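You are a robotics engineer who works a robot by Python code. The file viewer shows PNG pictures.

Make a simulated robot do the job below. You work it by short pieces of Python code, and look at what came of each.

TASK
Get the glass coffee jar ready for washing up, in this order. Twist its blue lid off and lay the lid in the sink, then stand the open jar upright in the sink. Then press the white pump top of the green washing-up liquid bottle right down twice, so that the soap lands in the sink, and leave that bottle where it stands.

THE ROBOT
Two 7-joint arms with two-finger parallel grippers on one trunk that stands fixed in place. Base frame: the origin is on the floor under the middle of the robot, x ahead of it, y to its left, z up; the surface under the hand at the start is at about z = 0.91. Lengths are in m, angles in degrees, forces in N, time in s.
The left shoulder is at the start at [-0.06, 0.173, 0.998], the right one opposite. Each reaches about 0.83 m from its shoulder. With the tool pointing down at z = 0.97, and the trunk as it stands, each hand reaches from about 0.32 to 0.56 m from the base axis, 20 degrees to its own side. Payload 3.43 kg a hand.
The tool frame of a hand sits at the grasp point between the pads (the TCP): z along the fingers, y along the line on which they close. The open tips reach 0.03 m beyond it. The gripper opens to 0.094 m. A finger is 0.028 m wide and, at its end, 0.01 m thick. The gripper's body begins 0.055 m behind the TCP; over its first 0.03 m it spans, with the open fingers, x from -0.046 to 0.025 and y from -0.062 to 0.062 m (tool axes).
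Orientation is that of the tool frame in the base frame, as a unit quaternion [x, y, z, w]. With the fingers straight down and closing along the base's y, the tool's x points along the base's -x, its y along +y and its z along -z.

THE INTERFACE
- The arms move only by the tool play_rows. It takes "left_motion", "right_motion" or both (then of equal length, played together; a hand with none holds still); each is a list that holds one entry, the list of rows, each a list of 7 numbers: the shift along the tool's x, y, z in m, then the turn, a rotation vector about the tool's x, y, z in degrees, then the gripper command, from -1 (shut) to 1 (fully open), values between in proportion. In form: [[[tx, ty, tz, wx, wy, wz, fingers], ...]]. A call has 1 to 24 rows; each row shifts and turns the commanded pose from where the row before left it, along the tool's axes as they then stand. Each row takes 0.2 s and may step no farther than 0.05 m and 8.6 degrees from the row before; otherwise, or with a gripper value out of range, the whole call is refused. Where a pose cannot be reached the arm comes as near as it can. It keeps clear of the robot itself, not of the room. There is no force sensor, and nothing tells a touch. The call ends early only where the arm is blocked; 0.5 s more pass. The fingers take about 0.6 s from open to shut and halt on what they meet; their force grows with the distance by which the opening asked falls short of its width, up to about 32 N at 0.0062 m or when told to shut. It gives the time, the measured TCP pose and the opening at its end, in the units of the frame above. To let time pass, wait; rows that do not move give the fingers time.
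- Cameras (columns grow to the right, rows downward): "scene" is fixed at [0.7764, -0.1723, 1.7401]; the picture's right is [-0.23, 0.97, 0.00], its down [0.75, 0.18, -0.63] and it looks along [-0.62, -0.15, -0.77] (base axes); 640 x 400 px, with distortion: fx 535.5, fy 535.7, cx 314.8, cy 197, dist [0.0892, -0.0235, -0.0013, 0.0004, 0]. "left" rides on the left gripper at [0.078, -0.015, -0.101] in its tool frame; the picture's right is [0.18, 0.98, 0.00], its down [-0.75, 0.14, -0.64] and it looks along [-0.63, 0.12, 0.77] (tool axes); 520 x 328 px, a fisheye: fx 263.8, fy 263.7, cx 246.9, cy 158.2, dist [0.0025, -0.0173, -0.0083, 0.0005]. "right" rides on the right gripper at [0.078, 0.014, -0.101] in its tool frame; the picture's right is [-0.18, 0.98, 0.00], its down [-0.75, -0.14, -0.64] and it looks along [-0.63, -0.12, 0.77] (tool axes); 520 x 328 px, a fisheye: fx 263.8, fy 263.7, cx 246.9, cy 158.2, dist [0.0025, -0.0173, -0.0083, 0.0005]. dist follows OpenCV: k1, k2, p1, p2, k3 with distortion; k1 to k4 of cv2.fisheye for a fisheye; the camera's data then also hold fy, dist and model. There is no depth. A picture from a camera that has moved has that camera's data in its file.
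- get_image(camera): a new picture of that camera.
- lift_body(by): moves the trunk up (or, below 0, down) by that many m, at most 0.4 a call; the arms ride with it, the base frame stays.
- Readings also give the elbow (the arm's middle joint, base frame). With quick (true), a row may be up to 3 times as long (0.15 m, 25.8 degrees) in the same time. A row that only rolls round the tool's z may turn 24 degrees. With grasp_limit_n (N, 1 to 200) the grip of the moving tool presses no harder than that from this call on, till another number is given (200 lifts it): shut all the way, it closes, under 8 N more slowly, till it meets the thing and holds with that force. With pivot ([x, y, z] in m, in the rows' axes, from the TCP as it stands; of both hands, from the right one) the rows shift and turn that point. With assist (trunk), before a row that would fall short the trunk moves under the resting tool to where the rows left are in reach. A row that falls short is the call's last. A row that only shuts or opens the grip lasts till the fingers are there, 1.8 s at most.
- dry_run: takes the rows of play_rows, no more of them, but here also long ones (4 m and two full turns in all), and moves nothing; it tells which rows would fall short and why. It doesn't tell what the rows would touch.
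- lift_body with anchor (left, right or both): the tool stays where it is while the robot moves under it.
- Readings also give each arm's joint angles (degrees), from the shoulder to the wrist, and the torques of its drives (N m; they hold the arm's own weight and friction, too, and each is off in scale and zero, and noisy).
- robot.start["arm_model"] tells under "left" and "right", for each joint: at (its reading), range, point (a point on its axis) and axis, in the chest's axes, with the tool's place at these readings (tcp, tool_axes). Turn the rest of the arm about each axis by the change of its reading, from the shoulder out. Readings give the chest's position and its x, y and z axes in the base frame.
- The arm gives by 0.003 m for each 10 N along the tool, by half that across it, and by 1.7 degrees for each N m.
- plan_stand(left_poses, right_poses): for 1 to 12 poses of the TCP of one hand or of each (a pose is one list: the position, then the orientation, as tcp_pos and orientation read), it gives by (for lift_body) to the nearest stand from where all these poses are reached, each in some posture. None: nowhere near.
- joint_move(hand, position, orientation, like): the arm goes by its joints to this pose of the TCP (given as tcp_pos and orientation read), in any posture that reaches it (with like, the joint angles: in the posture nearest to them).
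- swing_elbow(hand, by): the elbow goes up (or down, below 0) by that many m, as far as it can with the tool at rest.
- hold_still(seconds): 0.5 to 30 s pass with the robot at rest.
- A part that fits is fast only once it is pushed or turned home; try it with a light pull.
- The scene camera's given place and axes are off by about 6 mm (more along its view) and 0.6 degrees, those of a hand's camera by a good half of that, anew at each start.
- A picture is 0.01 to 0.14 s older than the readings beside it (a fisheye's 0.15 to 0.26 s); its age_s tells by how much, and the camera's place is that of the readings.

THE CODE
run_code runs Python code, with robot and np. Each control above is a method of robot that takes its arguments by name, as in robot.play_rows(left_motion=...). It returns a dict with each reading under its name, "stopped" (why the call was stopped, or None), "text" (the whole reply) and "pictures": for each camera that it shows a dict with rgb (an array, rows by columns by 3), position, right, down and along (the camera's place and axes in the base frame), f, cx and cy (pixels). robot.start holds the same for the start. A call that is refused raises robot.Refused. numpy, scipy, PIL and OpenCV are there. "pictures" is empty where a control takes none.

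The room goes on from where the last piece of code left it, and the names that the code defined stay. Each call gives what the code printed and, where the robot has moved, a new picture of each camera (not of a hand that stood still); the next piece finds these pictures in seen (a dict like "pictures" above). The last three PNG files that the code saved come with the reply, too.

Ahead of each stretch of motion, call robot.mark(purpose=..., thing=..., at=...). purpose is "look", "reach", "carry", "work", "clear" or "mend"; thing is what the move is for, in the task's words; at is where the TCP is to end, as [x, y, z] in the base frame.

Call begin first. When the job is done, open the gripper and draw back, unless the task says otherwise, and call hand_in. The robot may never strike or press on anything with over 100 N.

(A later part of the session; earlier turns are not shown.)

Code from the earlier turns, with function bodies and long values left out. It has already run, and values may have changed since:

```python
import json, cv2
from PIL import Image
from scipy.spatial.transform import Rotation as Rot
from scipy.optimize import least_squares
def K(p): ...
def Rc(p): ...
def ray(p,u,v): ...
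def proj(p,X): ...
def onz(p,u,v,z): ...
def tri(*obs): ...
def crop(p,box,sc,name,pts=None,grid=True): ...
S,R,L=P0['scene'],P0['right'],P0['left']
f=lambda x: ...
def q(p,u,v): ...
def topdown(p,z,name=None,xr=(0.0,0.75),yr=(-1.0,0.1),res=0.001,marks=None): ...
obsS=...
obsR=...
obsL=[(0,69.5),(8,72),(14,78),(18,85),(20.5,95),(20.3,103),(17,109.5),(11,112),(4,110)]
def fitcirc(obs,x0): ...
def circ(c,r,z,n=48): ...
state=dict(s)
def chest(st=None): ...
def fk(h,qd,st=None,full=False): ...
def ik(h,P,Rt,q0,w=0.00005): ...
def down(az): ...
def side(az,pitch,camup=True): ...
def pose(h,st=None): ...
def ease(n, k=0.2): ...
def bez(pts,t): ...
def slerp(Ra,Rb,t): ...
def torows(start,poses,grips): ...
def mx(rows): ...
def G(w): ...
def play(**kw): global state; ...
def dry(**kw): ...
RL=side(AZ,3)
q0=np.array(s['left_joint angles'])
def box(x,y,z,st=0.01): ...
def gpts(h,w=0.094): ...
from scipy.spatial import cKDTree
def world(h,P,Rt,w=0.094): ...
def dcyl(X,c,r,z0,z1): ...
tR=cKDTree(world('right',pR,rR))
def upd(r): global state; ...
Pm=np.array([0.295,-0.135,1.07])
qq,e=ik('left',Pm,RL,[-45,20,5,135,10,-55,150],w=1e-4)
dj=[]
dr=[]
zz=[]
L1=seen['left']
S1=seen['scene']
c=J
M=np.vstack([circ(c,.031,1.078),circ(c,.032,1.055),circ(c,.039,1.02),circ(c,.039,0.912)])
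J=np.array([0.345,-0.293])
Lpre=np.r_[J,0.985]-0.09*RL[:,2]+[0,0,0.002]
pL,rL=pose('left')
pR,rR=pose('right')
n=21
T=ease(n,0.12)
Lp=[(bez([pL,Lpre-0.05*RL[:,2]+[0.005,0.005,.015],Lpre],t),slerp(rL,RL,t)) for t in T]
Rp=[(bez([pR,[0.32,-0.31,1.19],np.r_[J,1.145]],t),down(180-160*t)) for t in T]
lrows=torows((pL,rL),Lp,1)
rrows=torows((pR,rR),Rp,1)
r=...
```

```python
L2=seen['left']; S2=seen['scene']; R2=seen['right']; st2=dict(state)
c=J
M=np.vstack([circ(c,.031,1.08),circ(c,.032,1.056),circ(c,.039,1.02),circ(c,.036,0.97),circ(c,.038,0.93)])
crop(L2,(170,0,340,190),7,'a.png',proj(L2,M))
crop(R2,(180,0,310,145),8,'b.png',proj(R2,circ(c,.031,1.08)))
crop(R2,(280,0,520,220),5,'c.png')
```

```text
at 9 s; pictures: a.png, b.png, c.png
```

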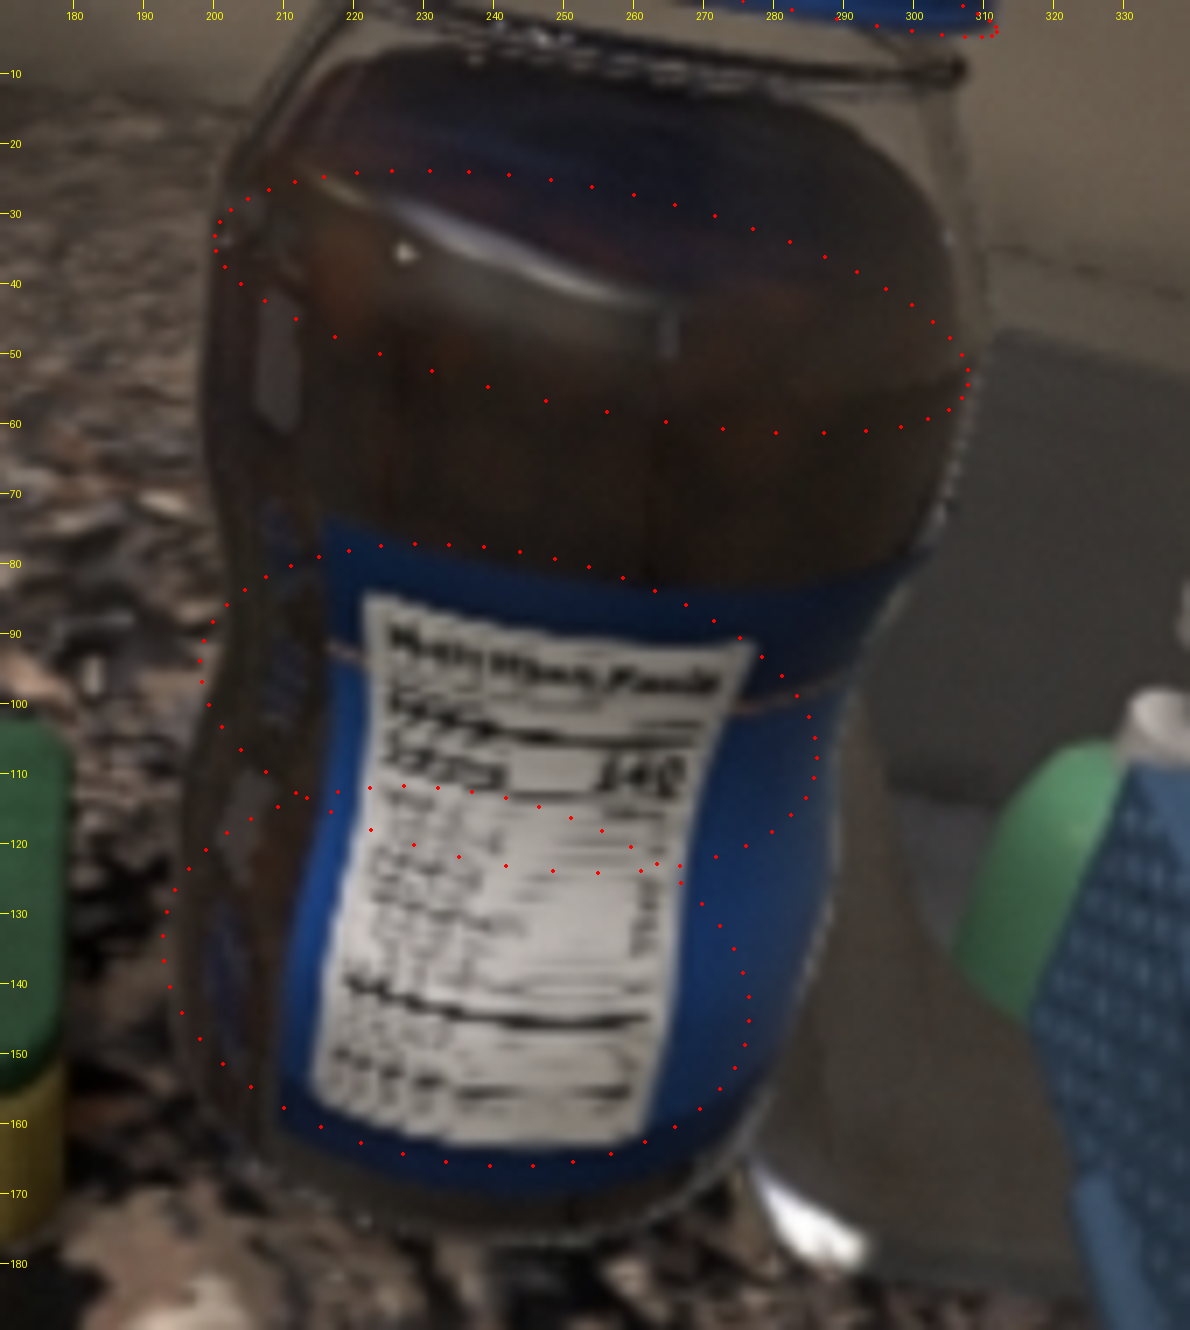

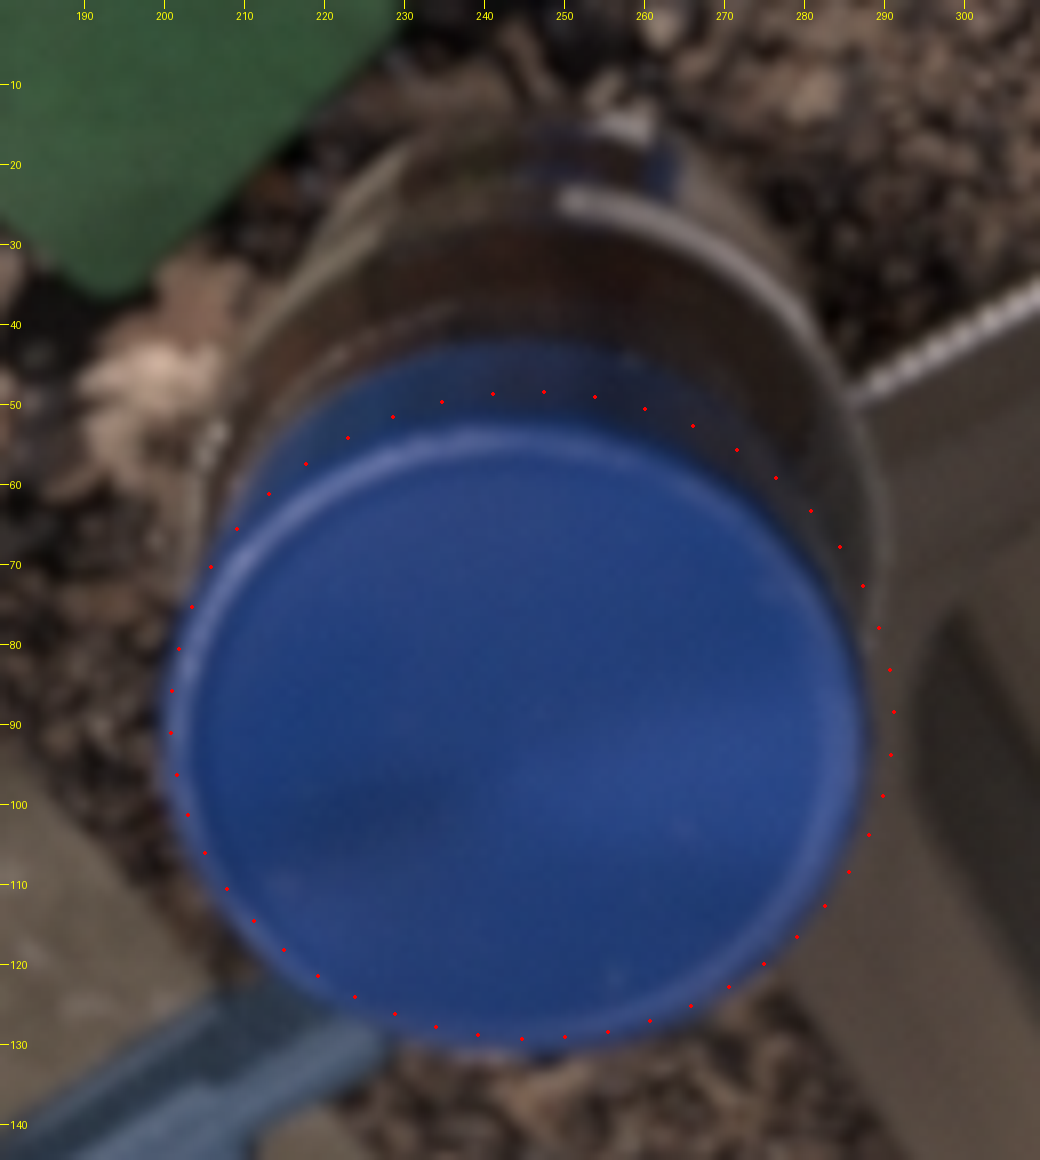

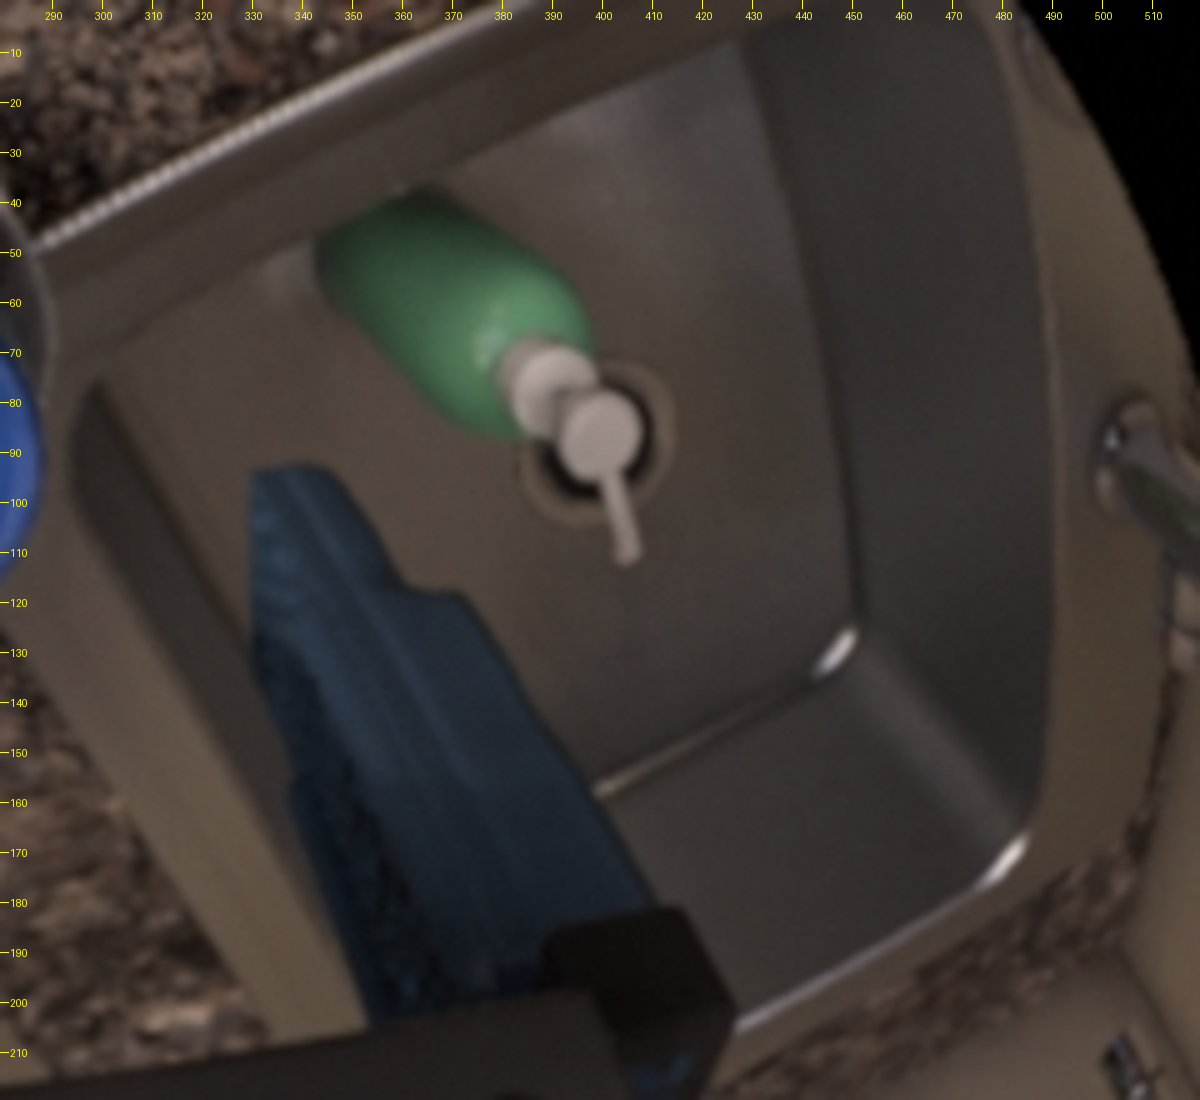

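```python
views={'S':('s',S),'R0':('r',R),'L0':('l',L),'L1':('l',L1),'L2':('l',L2),'R2':('r',R2)}
def adj(p,e):
    Rm=Rc(p); R2_=Rm@Rot.from_rotvec(e[3:]).as_matrix()
    return {**p,'position':np.array(p['position'])+Rm@e[:3],'right':R2_[:,0],'down':R2_[:,1],'along':R2_[:,2]}
# counter texture matches
def gray(p,xr,yr,res=0.001): return cv2.cvtColor(topdown(p,0.91,None,xr,yr,res),cv2.COLOR_RGB2GRAY).astype(np.float32)
def match(pa,pb,c,h=0.022,sr=0.016):
    a=gray(pa,(c[0]-h,c[0]+h),(c[1]-h,c[1]+h)); b=gray(pb,(c[0]-h-sr,c[0]+h+sr),(c[1]-h-sr,c[1]+h+sr))
    a=cv2.GaussianBlur(a,(0,0),1.2);b=cv2.GaussianBlur(b,(0,0),1.2)
    m=cv2.matchTemplate(b,a,cv2.TM_CCOEFF_NORMED); _,v,_,(j,i)=cv2.minMaxLoc(m)
    if not(0<i<m.shape[0]-1 and 0<j<m.shape[1]-1): return None
    di=(m[i-1,j]-m[i+1,j])/(2*(m[i-1,j]-2*v+m[i+1,j])); dj=(m[i,j-1]-m[i,j+1])/(2*(m[i,j-1]-2*v+m[i,j+1]))
    return v,np.array([c[0]+sr-(i+di)*.001,c[1]+sr-(j+dj)*.001,0.91])
feat={}
for x in np.arange(0.08,0.54,0.035):
  for y in np.arange(-0.5,-0.05,0.035):
    uu=-0.68*x-0.73*y; ww=0.73*x-0.68*y
    if ww<0.372 or (uu>-0.03 and ww>0.40): continue
    if -0.19<uu<0.05 and 0.385<ww<0.50: continue
    uv=proj(S,[x,y,.91])[0]
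    if not(uv[1]<385): continue
    ob={}
    for k,(cam,p) in views.items():
        if k=='S': continue
        u_=proj(p,[x,y,.91])[0]
        if not(10<u_[0]<510 and 10<u_[1]<318): continue
        m=match(S,p,(x,y))
        if m and m[0]>0.72: ob[k]=tuple(proj(p,m[1])[0])
    if ob: ob['S']=tuple(uv); feat[f'c{len(feat)}']=ob
print(len(feat),{k:sum(k in o for o in feat.values()) for k in views})
pts={'pump':{'S':(173.7,267),'R0':(149,109.7),'L1':(356.5,115),'R2':(399.5,86),'L2':(345,86.5)},
 'nozzle':{'S':(163.7,248.6),'R0':(123.7,93.3),'L1':(376.5,121),'R2':(405,110)},
 'drain':{'S':(136.3,279),'R0':(113,63.3),'R2':(399,88)}}
rims={'S':obsS,'R0':obsR,'L0':obsL,
 'L1':[(294.3,47),(299,43.3),(308,43),(320,45.3),(335,51),(347,57.5),(353.7,64.5),(349,68),(338,68),(325,65),(316,62),(304,56)],
 'R2':[(201.7,88),(203.5,80),(210,69),(220,60.5),(230,56),(240,54.3),(252,54.5),(265,59),(276,67),(283,78),(285.3,92),(282,106),(274,118),(262,126),(245,129.3),(228,126.5),(214,118),(205,106)]}
def ba():
    names=list(pts); X0=[tri(*[(views[k][1],*uv) for k,uv in pts[n].items()])[0] for n in names]
    x0=np.r_[np.zeros(18),[.345,-.293,1.08,.03,.91],np.ravel(X0)]
    def cams(x): 
        E={'s':x[0:6],'r':x[6:12],'l':x[12:18]}; return {k:adj(p,E[c]) for k,(c,p) in views.items()},E
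    def res(x):
        V,E=cams(x); r=[]
        for c,e in E.items():
            sc=1 if c=='s' else .55
            r+=list(e[:3]/(0.004*sc)*[1,1,.6])+list(e[3:]/np.radians(0.4*sc))
        r.append((x[22]-0.91)/0.005)
        for k,pp in rims.items():
            for u,v in pp:
                X=onz(V[k],u,v,x[20]); d=X[:2]-x[18:20]; Y=np.r_[x[18:20]+d/np.linalg.norm(d)*x[21],x[20]]
                r+=list((proj(V[k],Y)[0]-[u,v])/1.2)
        for i,n in enumerate(names):
            for k,uv in pts[n].items(): r+=list((proj(V[k],x[23+3*i:26+3*i])[0]-uv)/0.7)
        for ob in feat.values():
            X=onz(V['S'],*ob['S'],x[22])
            for k,uv in ob.items():
                if k!='S': r+=list((proj(V[k],X)[0]-uv)/0.9)
        return np.array(r)
    o=least_squares(res,x0,loss='soft_l1',x_scale=0.01)
    V,E=cams(o.x); print('rms',np.sqrt(np.mean(o.fun**2)).round(2))
    for c,e in E.items(): print(c,(e[:3]*1000).round(1),np.degrees(e[3:]).round(2))
    cov=np.linalg.inv(o.jac.T@o.jac); sd=np.sqrt(np.diag(cov))
    print('lid',o.x[18:22].round(4),sd[18:22].round(4),'counter',o.x[22].round(4))
    out={}
    for i,n in enumerate(names): out[n]=o.x[23+3*i:26+3*i]; print(n,out[n].round(4),sd[23+3*i:26+3*i].round(4))
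    return V,E,o.x,out
V,E,xb,OBJ=ba()
```

```text
14 {'S': 14, 'R0': 4, 'L0': 9, 'L1': 11, 'L2': 7, 'R2': 1}
rms 0.66
s [-0.8  4.5 12.7] [-0.11  0.66  0.37]
r [-3.7 -2.2 -1.9] [ 0.45  0.78 -0.35]
l [-1.   1.4  3.7] [-0.52  0.18  0.28]
lid [ 0.345  -0.2897  1.0757  0.0297] [0.0004 0.0004 0.001  0.0002] counter 0.9117
pump [ 0.3404 -0.516   0.9288] [0.001  0.0016 0.0019]
nozzle [ 0.3042 -0.5498  0.9258] [0.0013 0.0021 0.0026]
drain [ 0.2862 -0.6559  0.748 ] [0.002  0.0035 0.0048]
at 9 s; pictures: none, as the robot has not moved
```

```python
J=np.array([0.345,-0.2903])
M=np.vstack([circ(J,.039,1.02),circ(J,.035,0.98),circ(J,.038,0.935)])
crop(L2,(170,0,340,190),5,'a.png',proj(V['L2'],M))
pL,rL=pose('left'); pR,rR=pose('right')
Lg=np.r_[J,0.984]
n=8; T=ease(n,0.3)
Lp=[(bez([pL,Lg-0.06*RL[:,2],Lg],t),slerp(rL,RL,t)) for t in T]
Rp=[(bez([pR,np.r_[J,1.13],np.r_[J,1.092]],t),slerp(rR,down(20),t)) for t in T]
print('jar',min(dcyl(world('left',*a),J,.0395,.9,1.05) for a in Lp),min(dcyl(world('right',*a),J,.032,.9,1.078) for a in Rp),
      'hands',min(cKDTree(world('left',*a)).query(world('right',*b))[0].min() for a,b in zip(Lp,Rp)))
lrows=torows((pL,rL),Lp+[Lp[-1]]*4,[1]*n+[1,G(0.080),G(0.07),-1]); rrows=torows((pR,rR),Rp+[Rp[-1]]*4,1)
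print(mx(lrows),mx(rrows))
robot.mark(purpose='reach',thing='glass coffee jar',at=Lg.tolist())
r=play(left_motion=lrows,right_motion=rrows)
```

```text
jar 0.0074103403553443595 0.01510894358029738 hands 0.01729106552218404
(12, np.float64(0.0165), np.float64(0.03)) (12, np.float64(0.0102), np.float64(0.03))
t: 11.9
left_tcp_pos: [0.3448, -0.2907, 0.984]
left_orientation: [0.671, -0.279, 0.635, 0.262]
left_finger_gap: 0.0823
left_joint angles: [-43.6, 48.4, 8.3, 110.5, 7.3, -58.1, 150.5]
left_joint torques: [-3.95, -14.96, 2.32, -5.0, -0.08, -1.09, -0.05]
left_elbow: [0.1612, 0.062, 1.2087]
right_tcp_pos: [0.3459, -0.2901, 1.0926]
right_orientation: [0.985, 0.174, 0.0, -0.001]
right_finger_gap: 0.0938
right_joint angles: [40.1, 7.1, 47.8, 80.7, -26.0, 88.3, 165.0]
right_joint torques: [-3.76, -15.97, 5.08, -5.46, 0.1, -0.04, -0.02]
right_elbow: [0.049, -0.3029, 1.2749]
left joints allow a turn about the tool's z of: [170.0, -120.0]
right joints allow a turn about the tool's z of: [0.0, -360.0]
trunk travel left (down, up): [-0.275, 0.06]
chest position: [-0.0902, -0.0008, 1.0017]
chest axes: [[0.9891, 0.0, -0.1475], [0.0, 1.0, 0.0002], [0.1475, -0.0002, 0.9891]]
at 12 s; pictures: scene, right, left, a.png
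```

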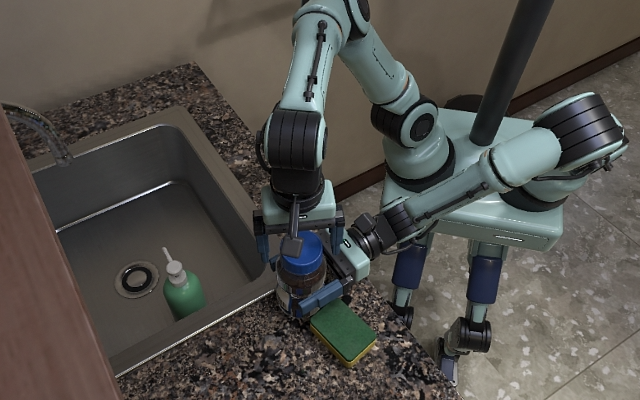

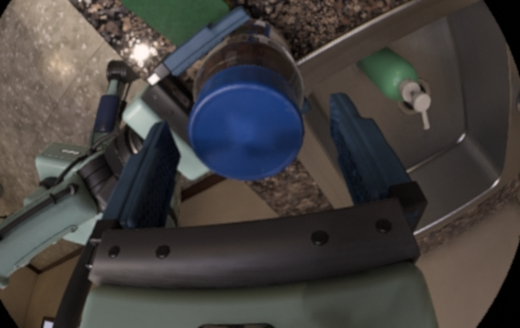

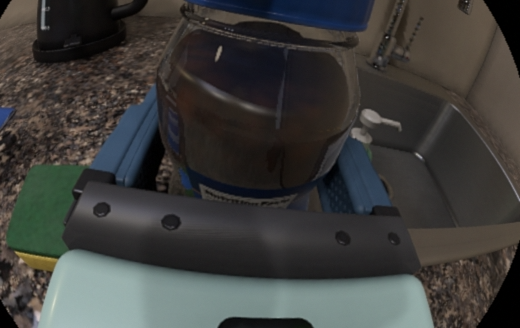

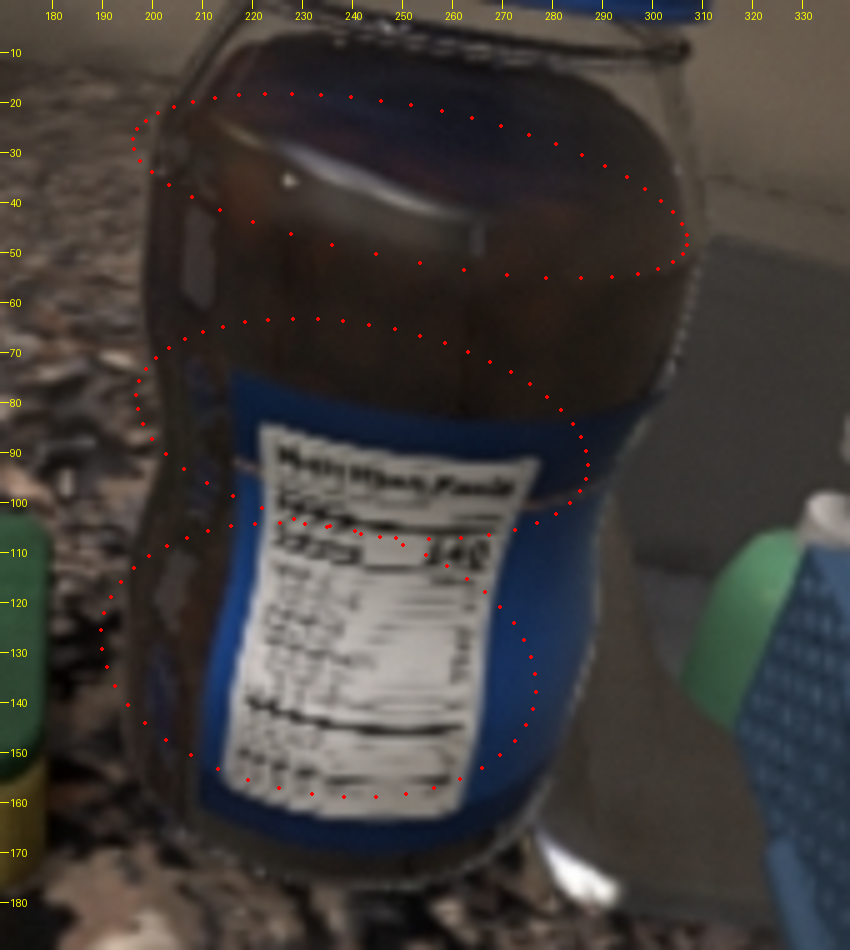

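```python
r=robot.get_image(camera='right'); print(r['text']); R3=r['pictures']['right']
L3=robot.get_image(camera='left')['pictures']['left']; S3=robot.get_image(camera='scene')['pictures']['scene']
R3a=adj(R3,E['r']);L3a=adj(L3,E['l']);S3a=adj(S3,E['s'])
crop(R3,(130,0,350,200),6,'a.png',proj(R3a,circ(J,.0297,1.0757)))
crop(L3,(90,0,430,230),4,'b.png',proj(L3a,np.vstack([circ(J,.032,1.052),circ(J,.039,1.015)])))
crop(S3,(240,200,390,350),8,'c.png',proj(S3a,circ(J,.0297,1.0757)))
```

```text
taken
at 12 s; pictures: a.png, b.png, c.png
```

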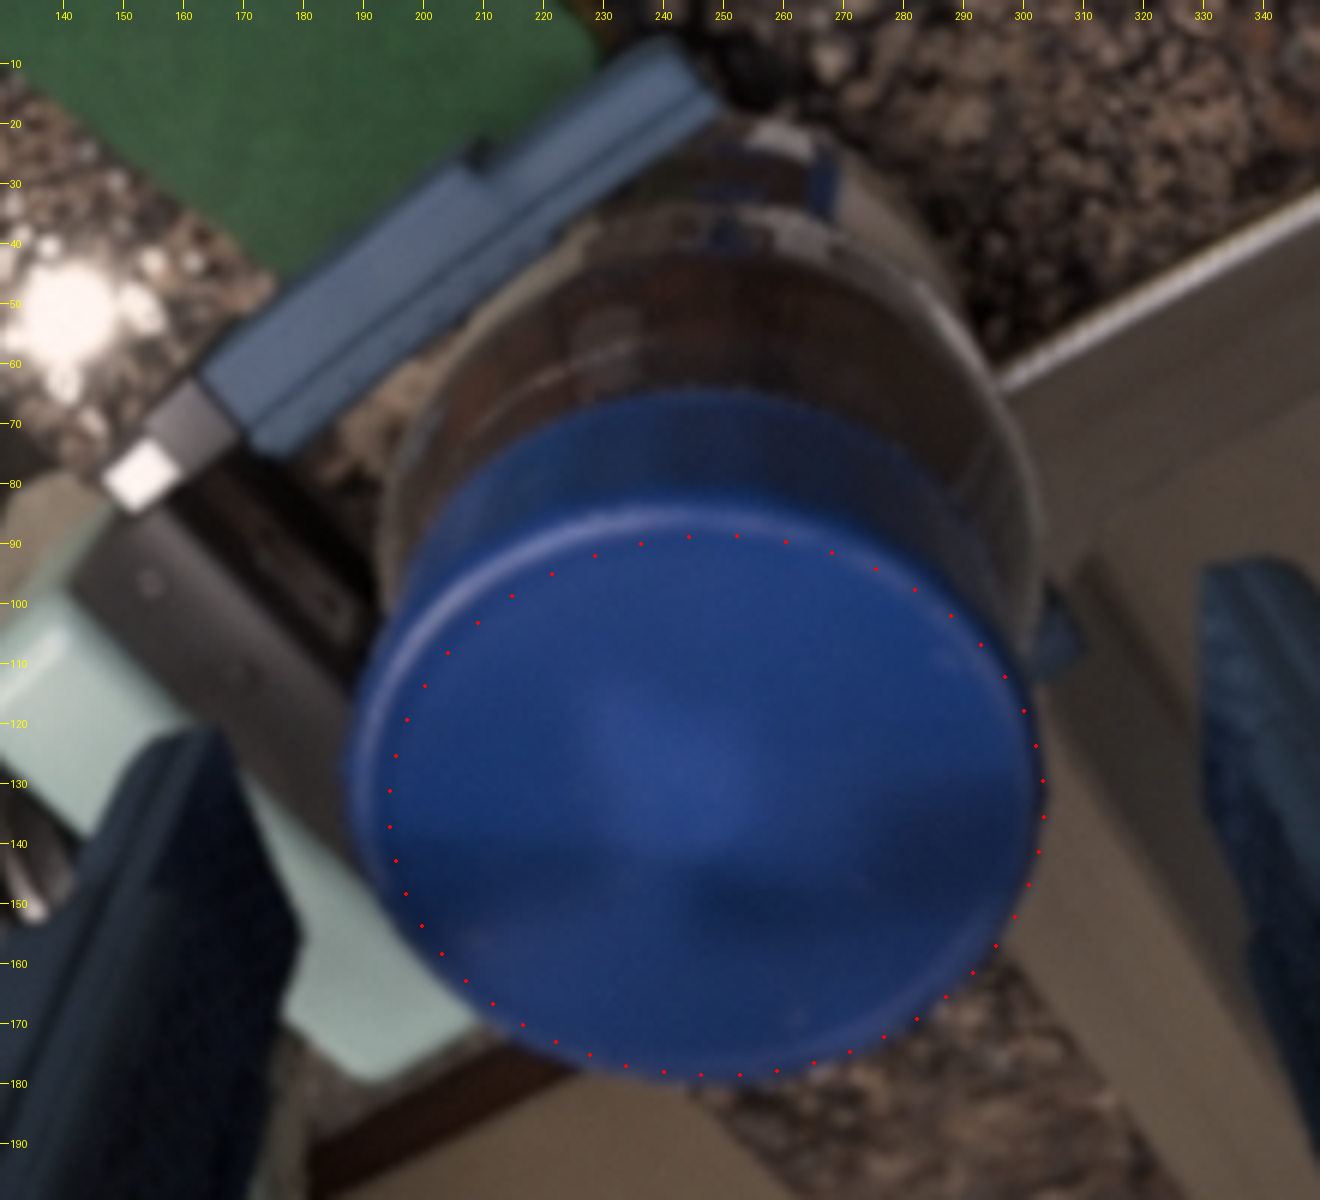

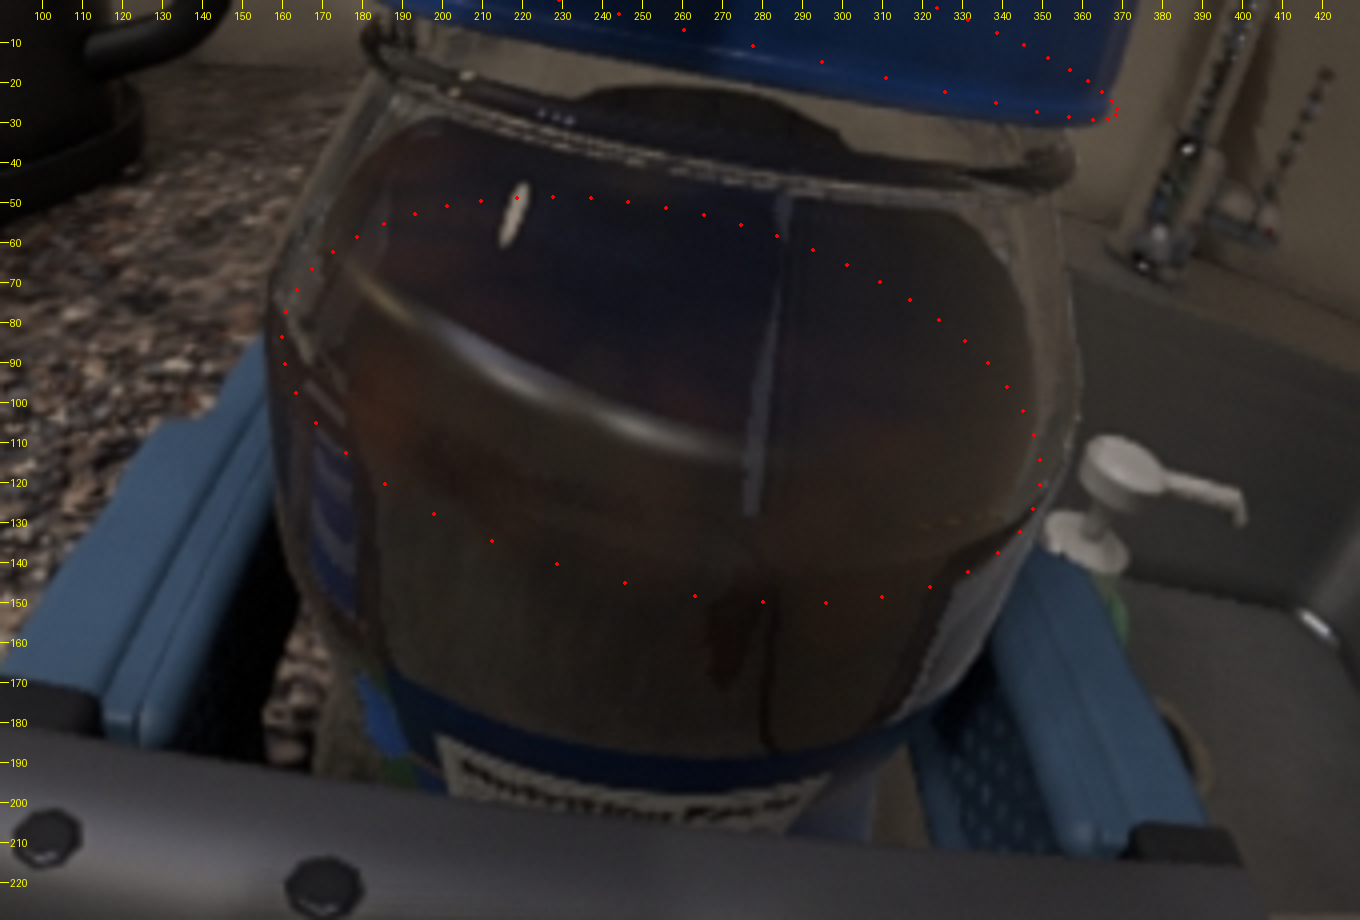

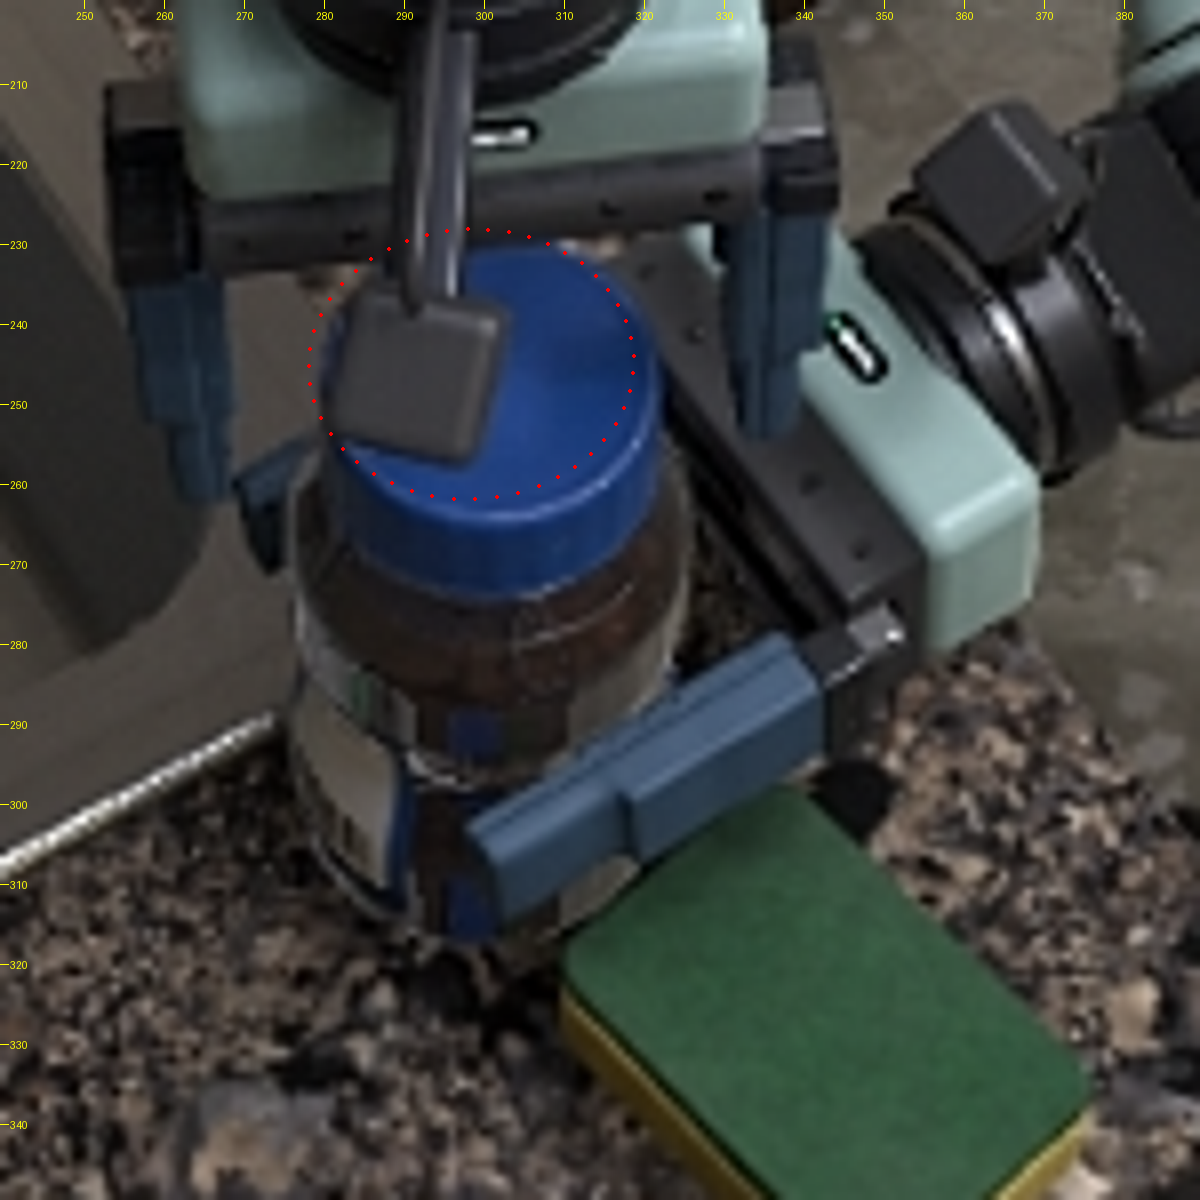

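```python
pR,rR=pose('right'); pL,rL=pose('left')
tips=np.array([[.014,-.047,.03],[.014,.047,.03],[-.014,-.047,.03],[-.014,.047,.03]])
print(proj(R3,pR+tips@rR.T).round(1)); print(proj(R3a,pR+tips@rR.T).round(1))
rim3=[(190,130),(193.5,113),(200,103),(210,94.5),(225,87.5),(240,85.3),(255,86),(270,90),(285,99),(297,114),(301,131),(297,151),(285,167),(268,176),(248,178.5),(225,175),(205,164),(194,149)]
for p in(R3,R3a):
    x,e=fitcirc([(p,rim3)],[.345,-.29,1.076,.03]); print(x,e)
    def rs(x): return [np.hypot(*(onz(p,u,v,1.076)[:2]-x[:2]))-x[2] for u,v in rim3]
    x=least_squares(rs,[.345,-.29,.03]).x; print(' z fixed',x.round(4),'tool',(rR.T@(np.r_[x[:2],1.076]-pR)).round(4),'left tool',(rL.T@(np.r_[x[:2],1.076]-pL)).round(4))
print(rL.round(4))
crop(R3,(120,80,230,190),9,'a.png',np.vstack([proj(R3a,pR+tips@rR.T)])); crop(R3,(300,70,410,180),9,'b.png',proj(R3a,pR+tips@rR.T))
ft=np.array([[a,b,.03] for a in(-.014,.014) for b in(-.057,-.047,.047,.057)]); ftl=np.array([[a,b,.03] for a in(-.014,.014) for b in(-.051,-.041,.041,.051)])
crop(S3,(240,200,390,350),8,'c.png',proj(S3a,np.vstack([pR+ft@rR.T,pL+ftl@rL.T])))
```

```text
[[161.8 112.1]
 [325.8  84.9]
 [177.2 149.3]
 [326.7 127. ]]
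[[165.3 117.6]
 [328.2  92.6]
 [179.9 154.4]
 [328.1 133.7]]
[ 0.4236 -0.278   1.1921  0.    ] 0.0
 z fixed [ 0.3419 -0.2908  0.0308] tool [-0.004  -0.0007  0.0166] left tool [ 0.0917  0.0018 -0.0072]
[ 0.4258 -0.2739  1.1922  0.    ] 0.0
 z fixed [ 0.3459 -0.2883  0.0306] tool [ 0.0006 -0.0017  0.0166] left tool [ 0.0918 -0.0027 -0.0061]
[[ 0.0378 -0.7072  0.706 ]
 [-0.0417 -0.707  -0.706 ]
 [ 0.9984 -0.0027 -0.0562]]
at 12 s; pictures: a.png, b.png, c.png
```

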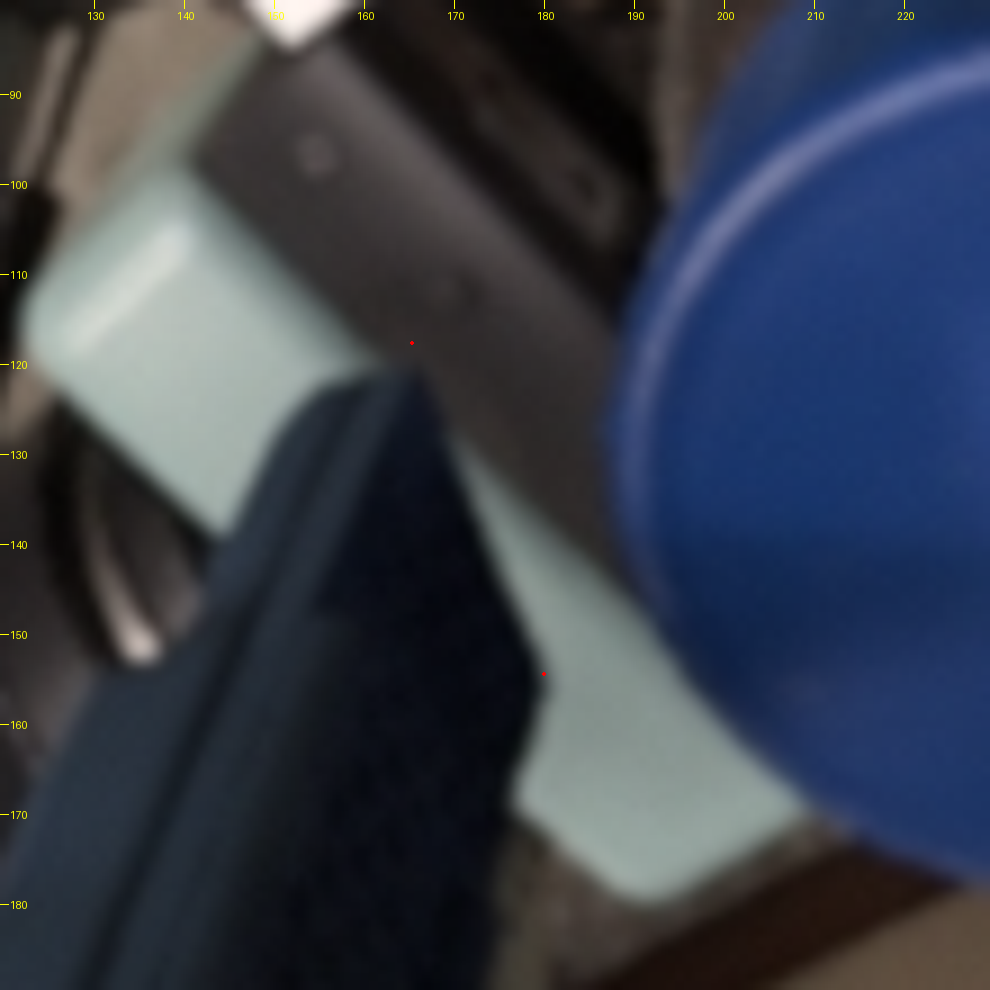

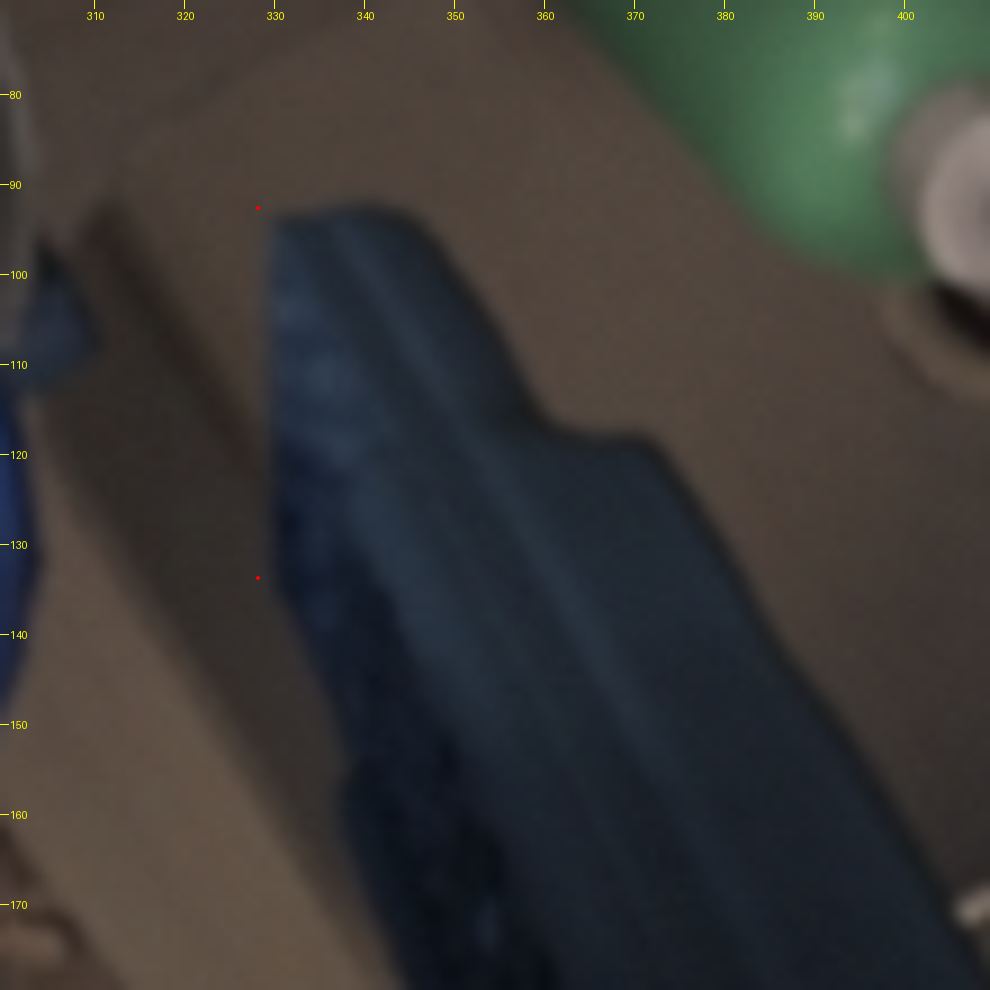

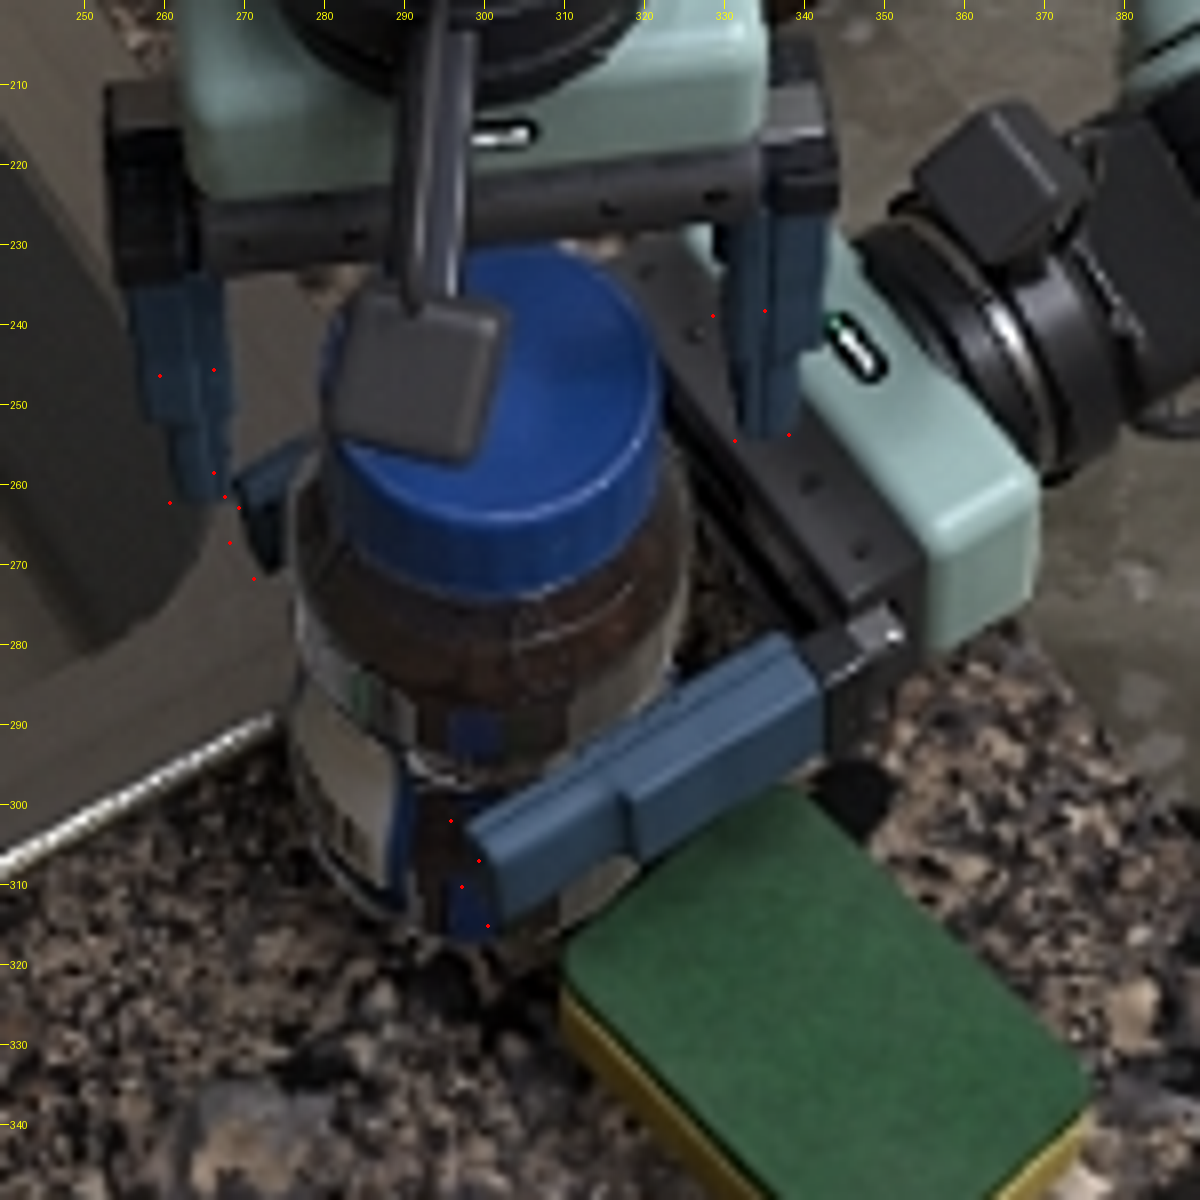

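```python
J=np.array([0.3475,-0.2870])
pR,rR=pose('right')
Rg=np.r_[J,1.0865]
Rp=[(pR+(Rg-pR)*t,slerp(rR,down(20),t)) for t in(0.5,1,1,1)]
rrows=torows((pR,rR),Rp,[G(0.085),G(0.074),G(0.06),-1])
robot.mark(purpose='reach',thing='blue lid',at=Rg.tolist())
r=play(right_motion=rrows)
```

```text
t: 14.1
left_tcp_pos: [0.3448, -0.2904, 0.984]
left_orientation: [0.67, -0.279, 0.636, 0.262]
left_finger_gap: 0.0823
left_joint angles: [-43.7, 48.4, 8.3, 110.6, 7.3, -58.2, 150.5]
left_joint torques: [-3.37, -14.47, 2.86, -5.18, -0.31, -1.27, 0.07]
left_elbow: [0.1612, 0.062, 1.2087]
right_tcp_pos: [0.3466, -0.2874, 1.0852]
right_orientation: [0.985, 0.175, 0.001, 0.005]
right_finger_gap: 0.0648
right_joint angles: [39.7, 7.1, 47.7, 82.2, -26.5, 86.9, 165.9]
right_joint torques: [-4.61, -16.16, 5.32, -4.77, 0.47, 0.12, 0.07]
right_elbow: [0.0467, -0.3023, 1.2769]
right joints allow a turn about the tool's z of: [0.0, -360.0]
trunk travel left (down, up): [-0.275, 0.06]
chest position: [-0.0902, -0.0007, 1.0017]
chest axes: [[0.9891, 0.0, -0.1476], [0.0, 1.0, 0.0001], [0.1476, -0.0001, 0.9891]]
at 14 s; pictures: scene, right
```

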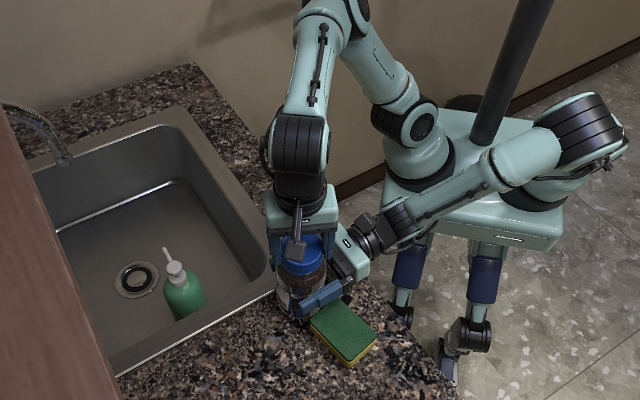

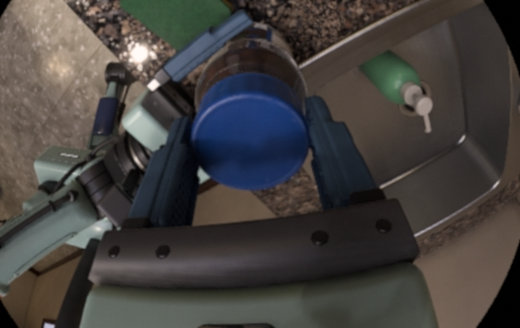

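```python
R4=seen['right']; L4=robot.get_image(camera='left')['pictures']['left']
robot.mark(purpose='work',thing='blue lid',at=[0.3475,-0.287,1.09])
rows=[[0,0,-0.004*a/360,0,0,-a,-1] for a in [4,6]+[8.5]*10]
r=play(right_motion=rows)
L5=robot.get_image(camera='left')['pictures']['left']
Image.fromarray(np.vstack([L4['rgb'][:230,90:430],L5['rgb'][:230,90:430]])).resize((340*3,460*3),Image.BICUBIC).save('a.png')
```

```text
t: 17.0
left_tcp_pos: [0.3457, -0.2916, 0.9826]
left_orientation: [0.67, -0.279, 0.638, 0.258]
left_finger_gap: 0.0819
left_joint angles: [-43.9, 48.9, 8.1, 110.3, 7.8, -58.8, 150.0]
left_joint torques: [-5.55, -14.72, 4.15, -4.9, -0.59, -1.18, 0.46]
left_elbow: [0.1619, 0.0593, 1.2071]
right_tcp_pos: [0.3451, -0.2861, 1.0872]
right_orientation: [0.537, 0.843, -0.01, -0.004]
right_finger_gap: 0.0647
right_joint angles: [46.2, 9.0, 56.9, 81.8, -29.2, 89.3, 73.1]
right_joint torques: [-3.5, -15.66, 6.23, -6.19, 0.08, -1.71, -0.21]
right_elbow: [0.0515, -0.3094, 1.2713]
right joints allow a turn about the tool's z of: [100.0, -270.0]
trunk travel left (down, up): [-0.275, 0.06]
chest position: [-0.0901, 0.0001, 1.0023]
chest axes: [[0.9892, 0.0, -0.1468], [0.0, 1.0, 0.0001], [0.1468, -0.0001, 0.9892]]
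at 17 s; pictures: scene, right, left, a.png
```

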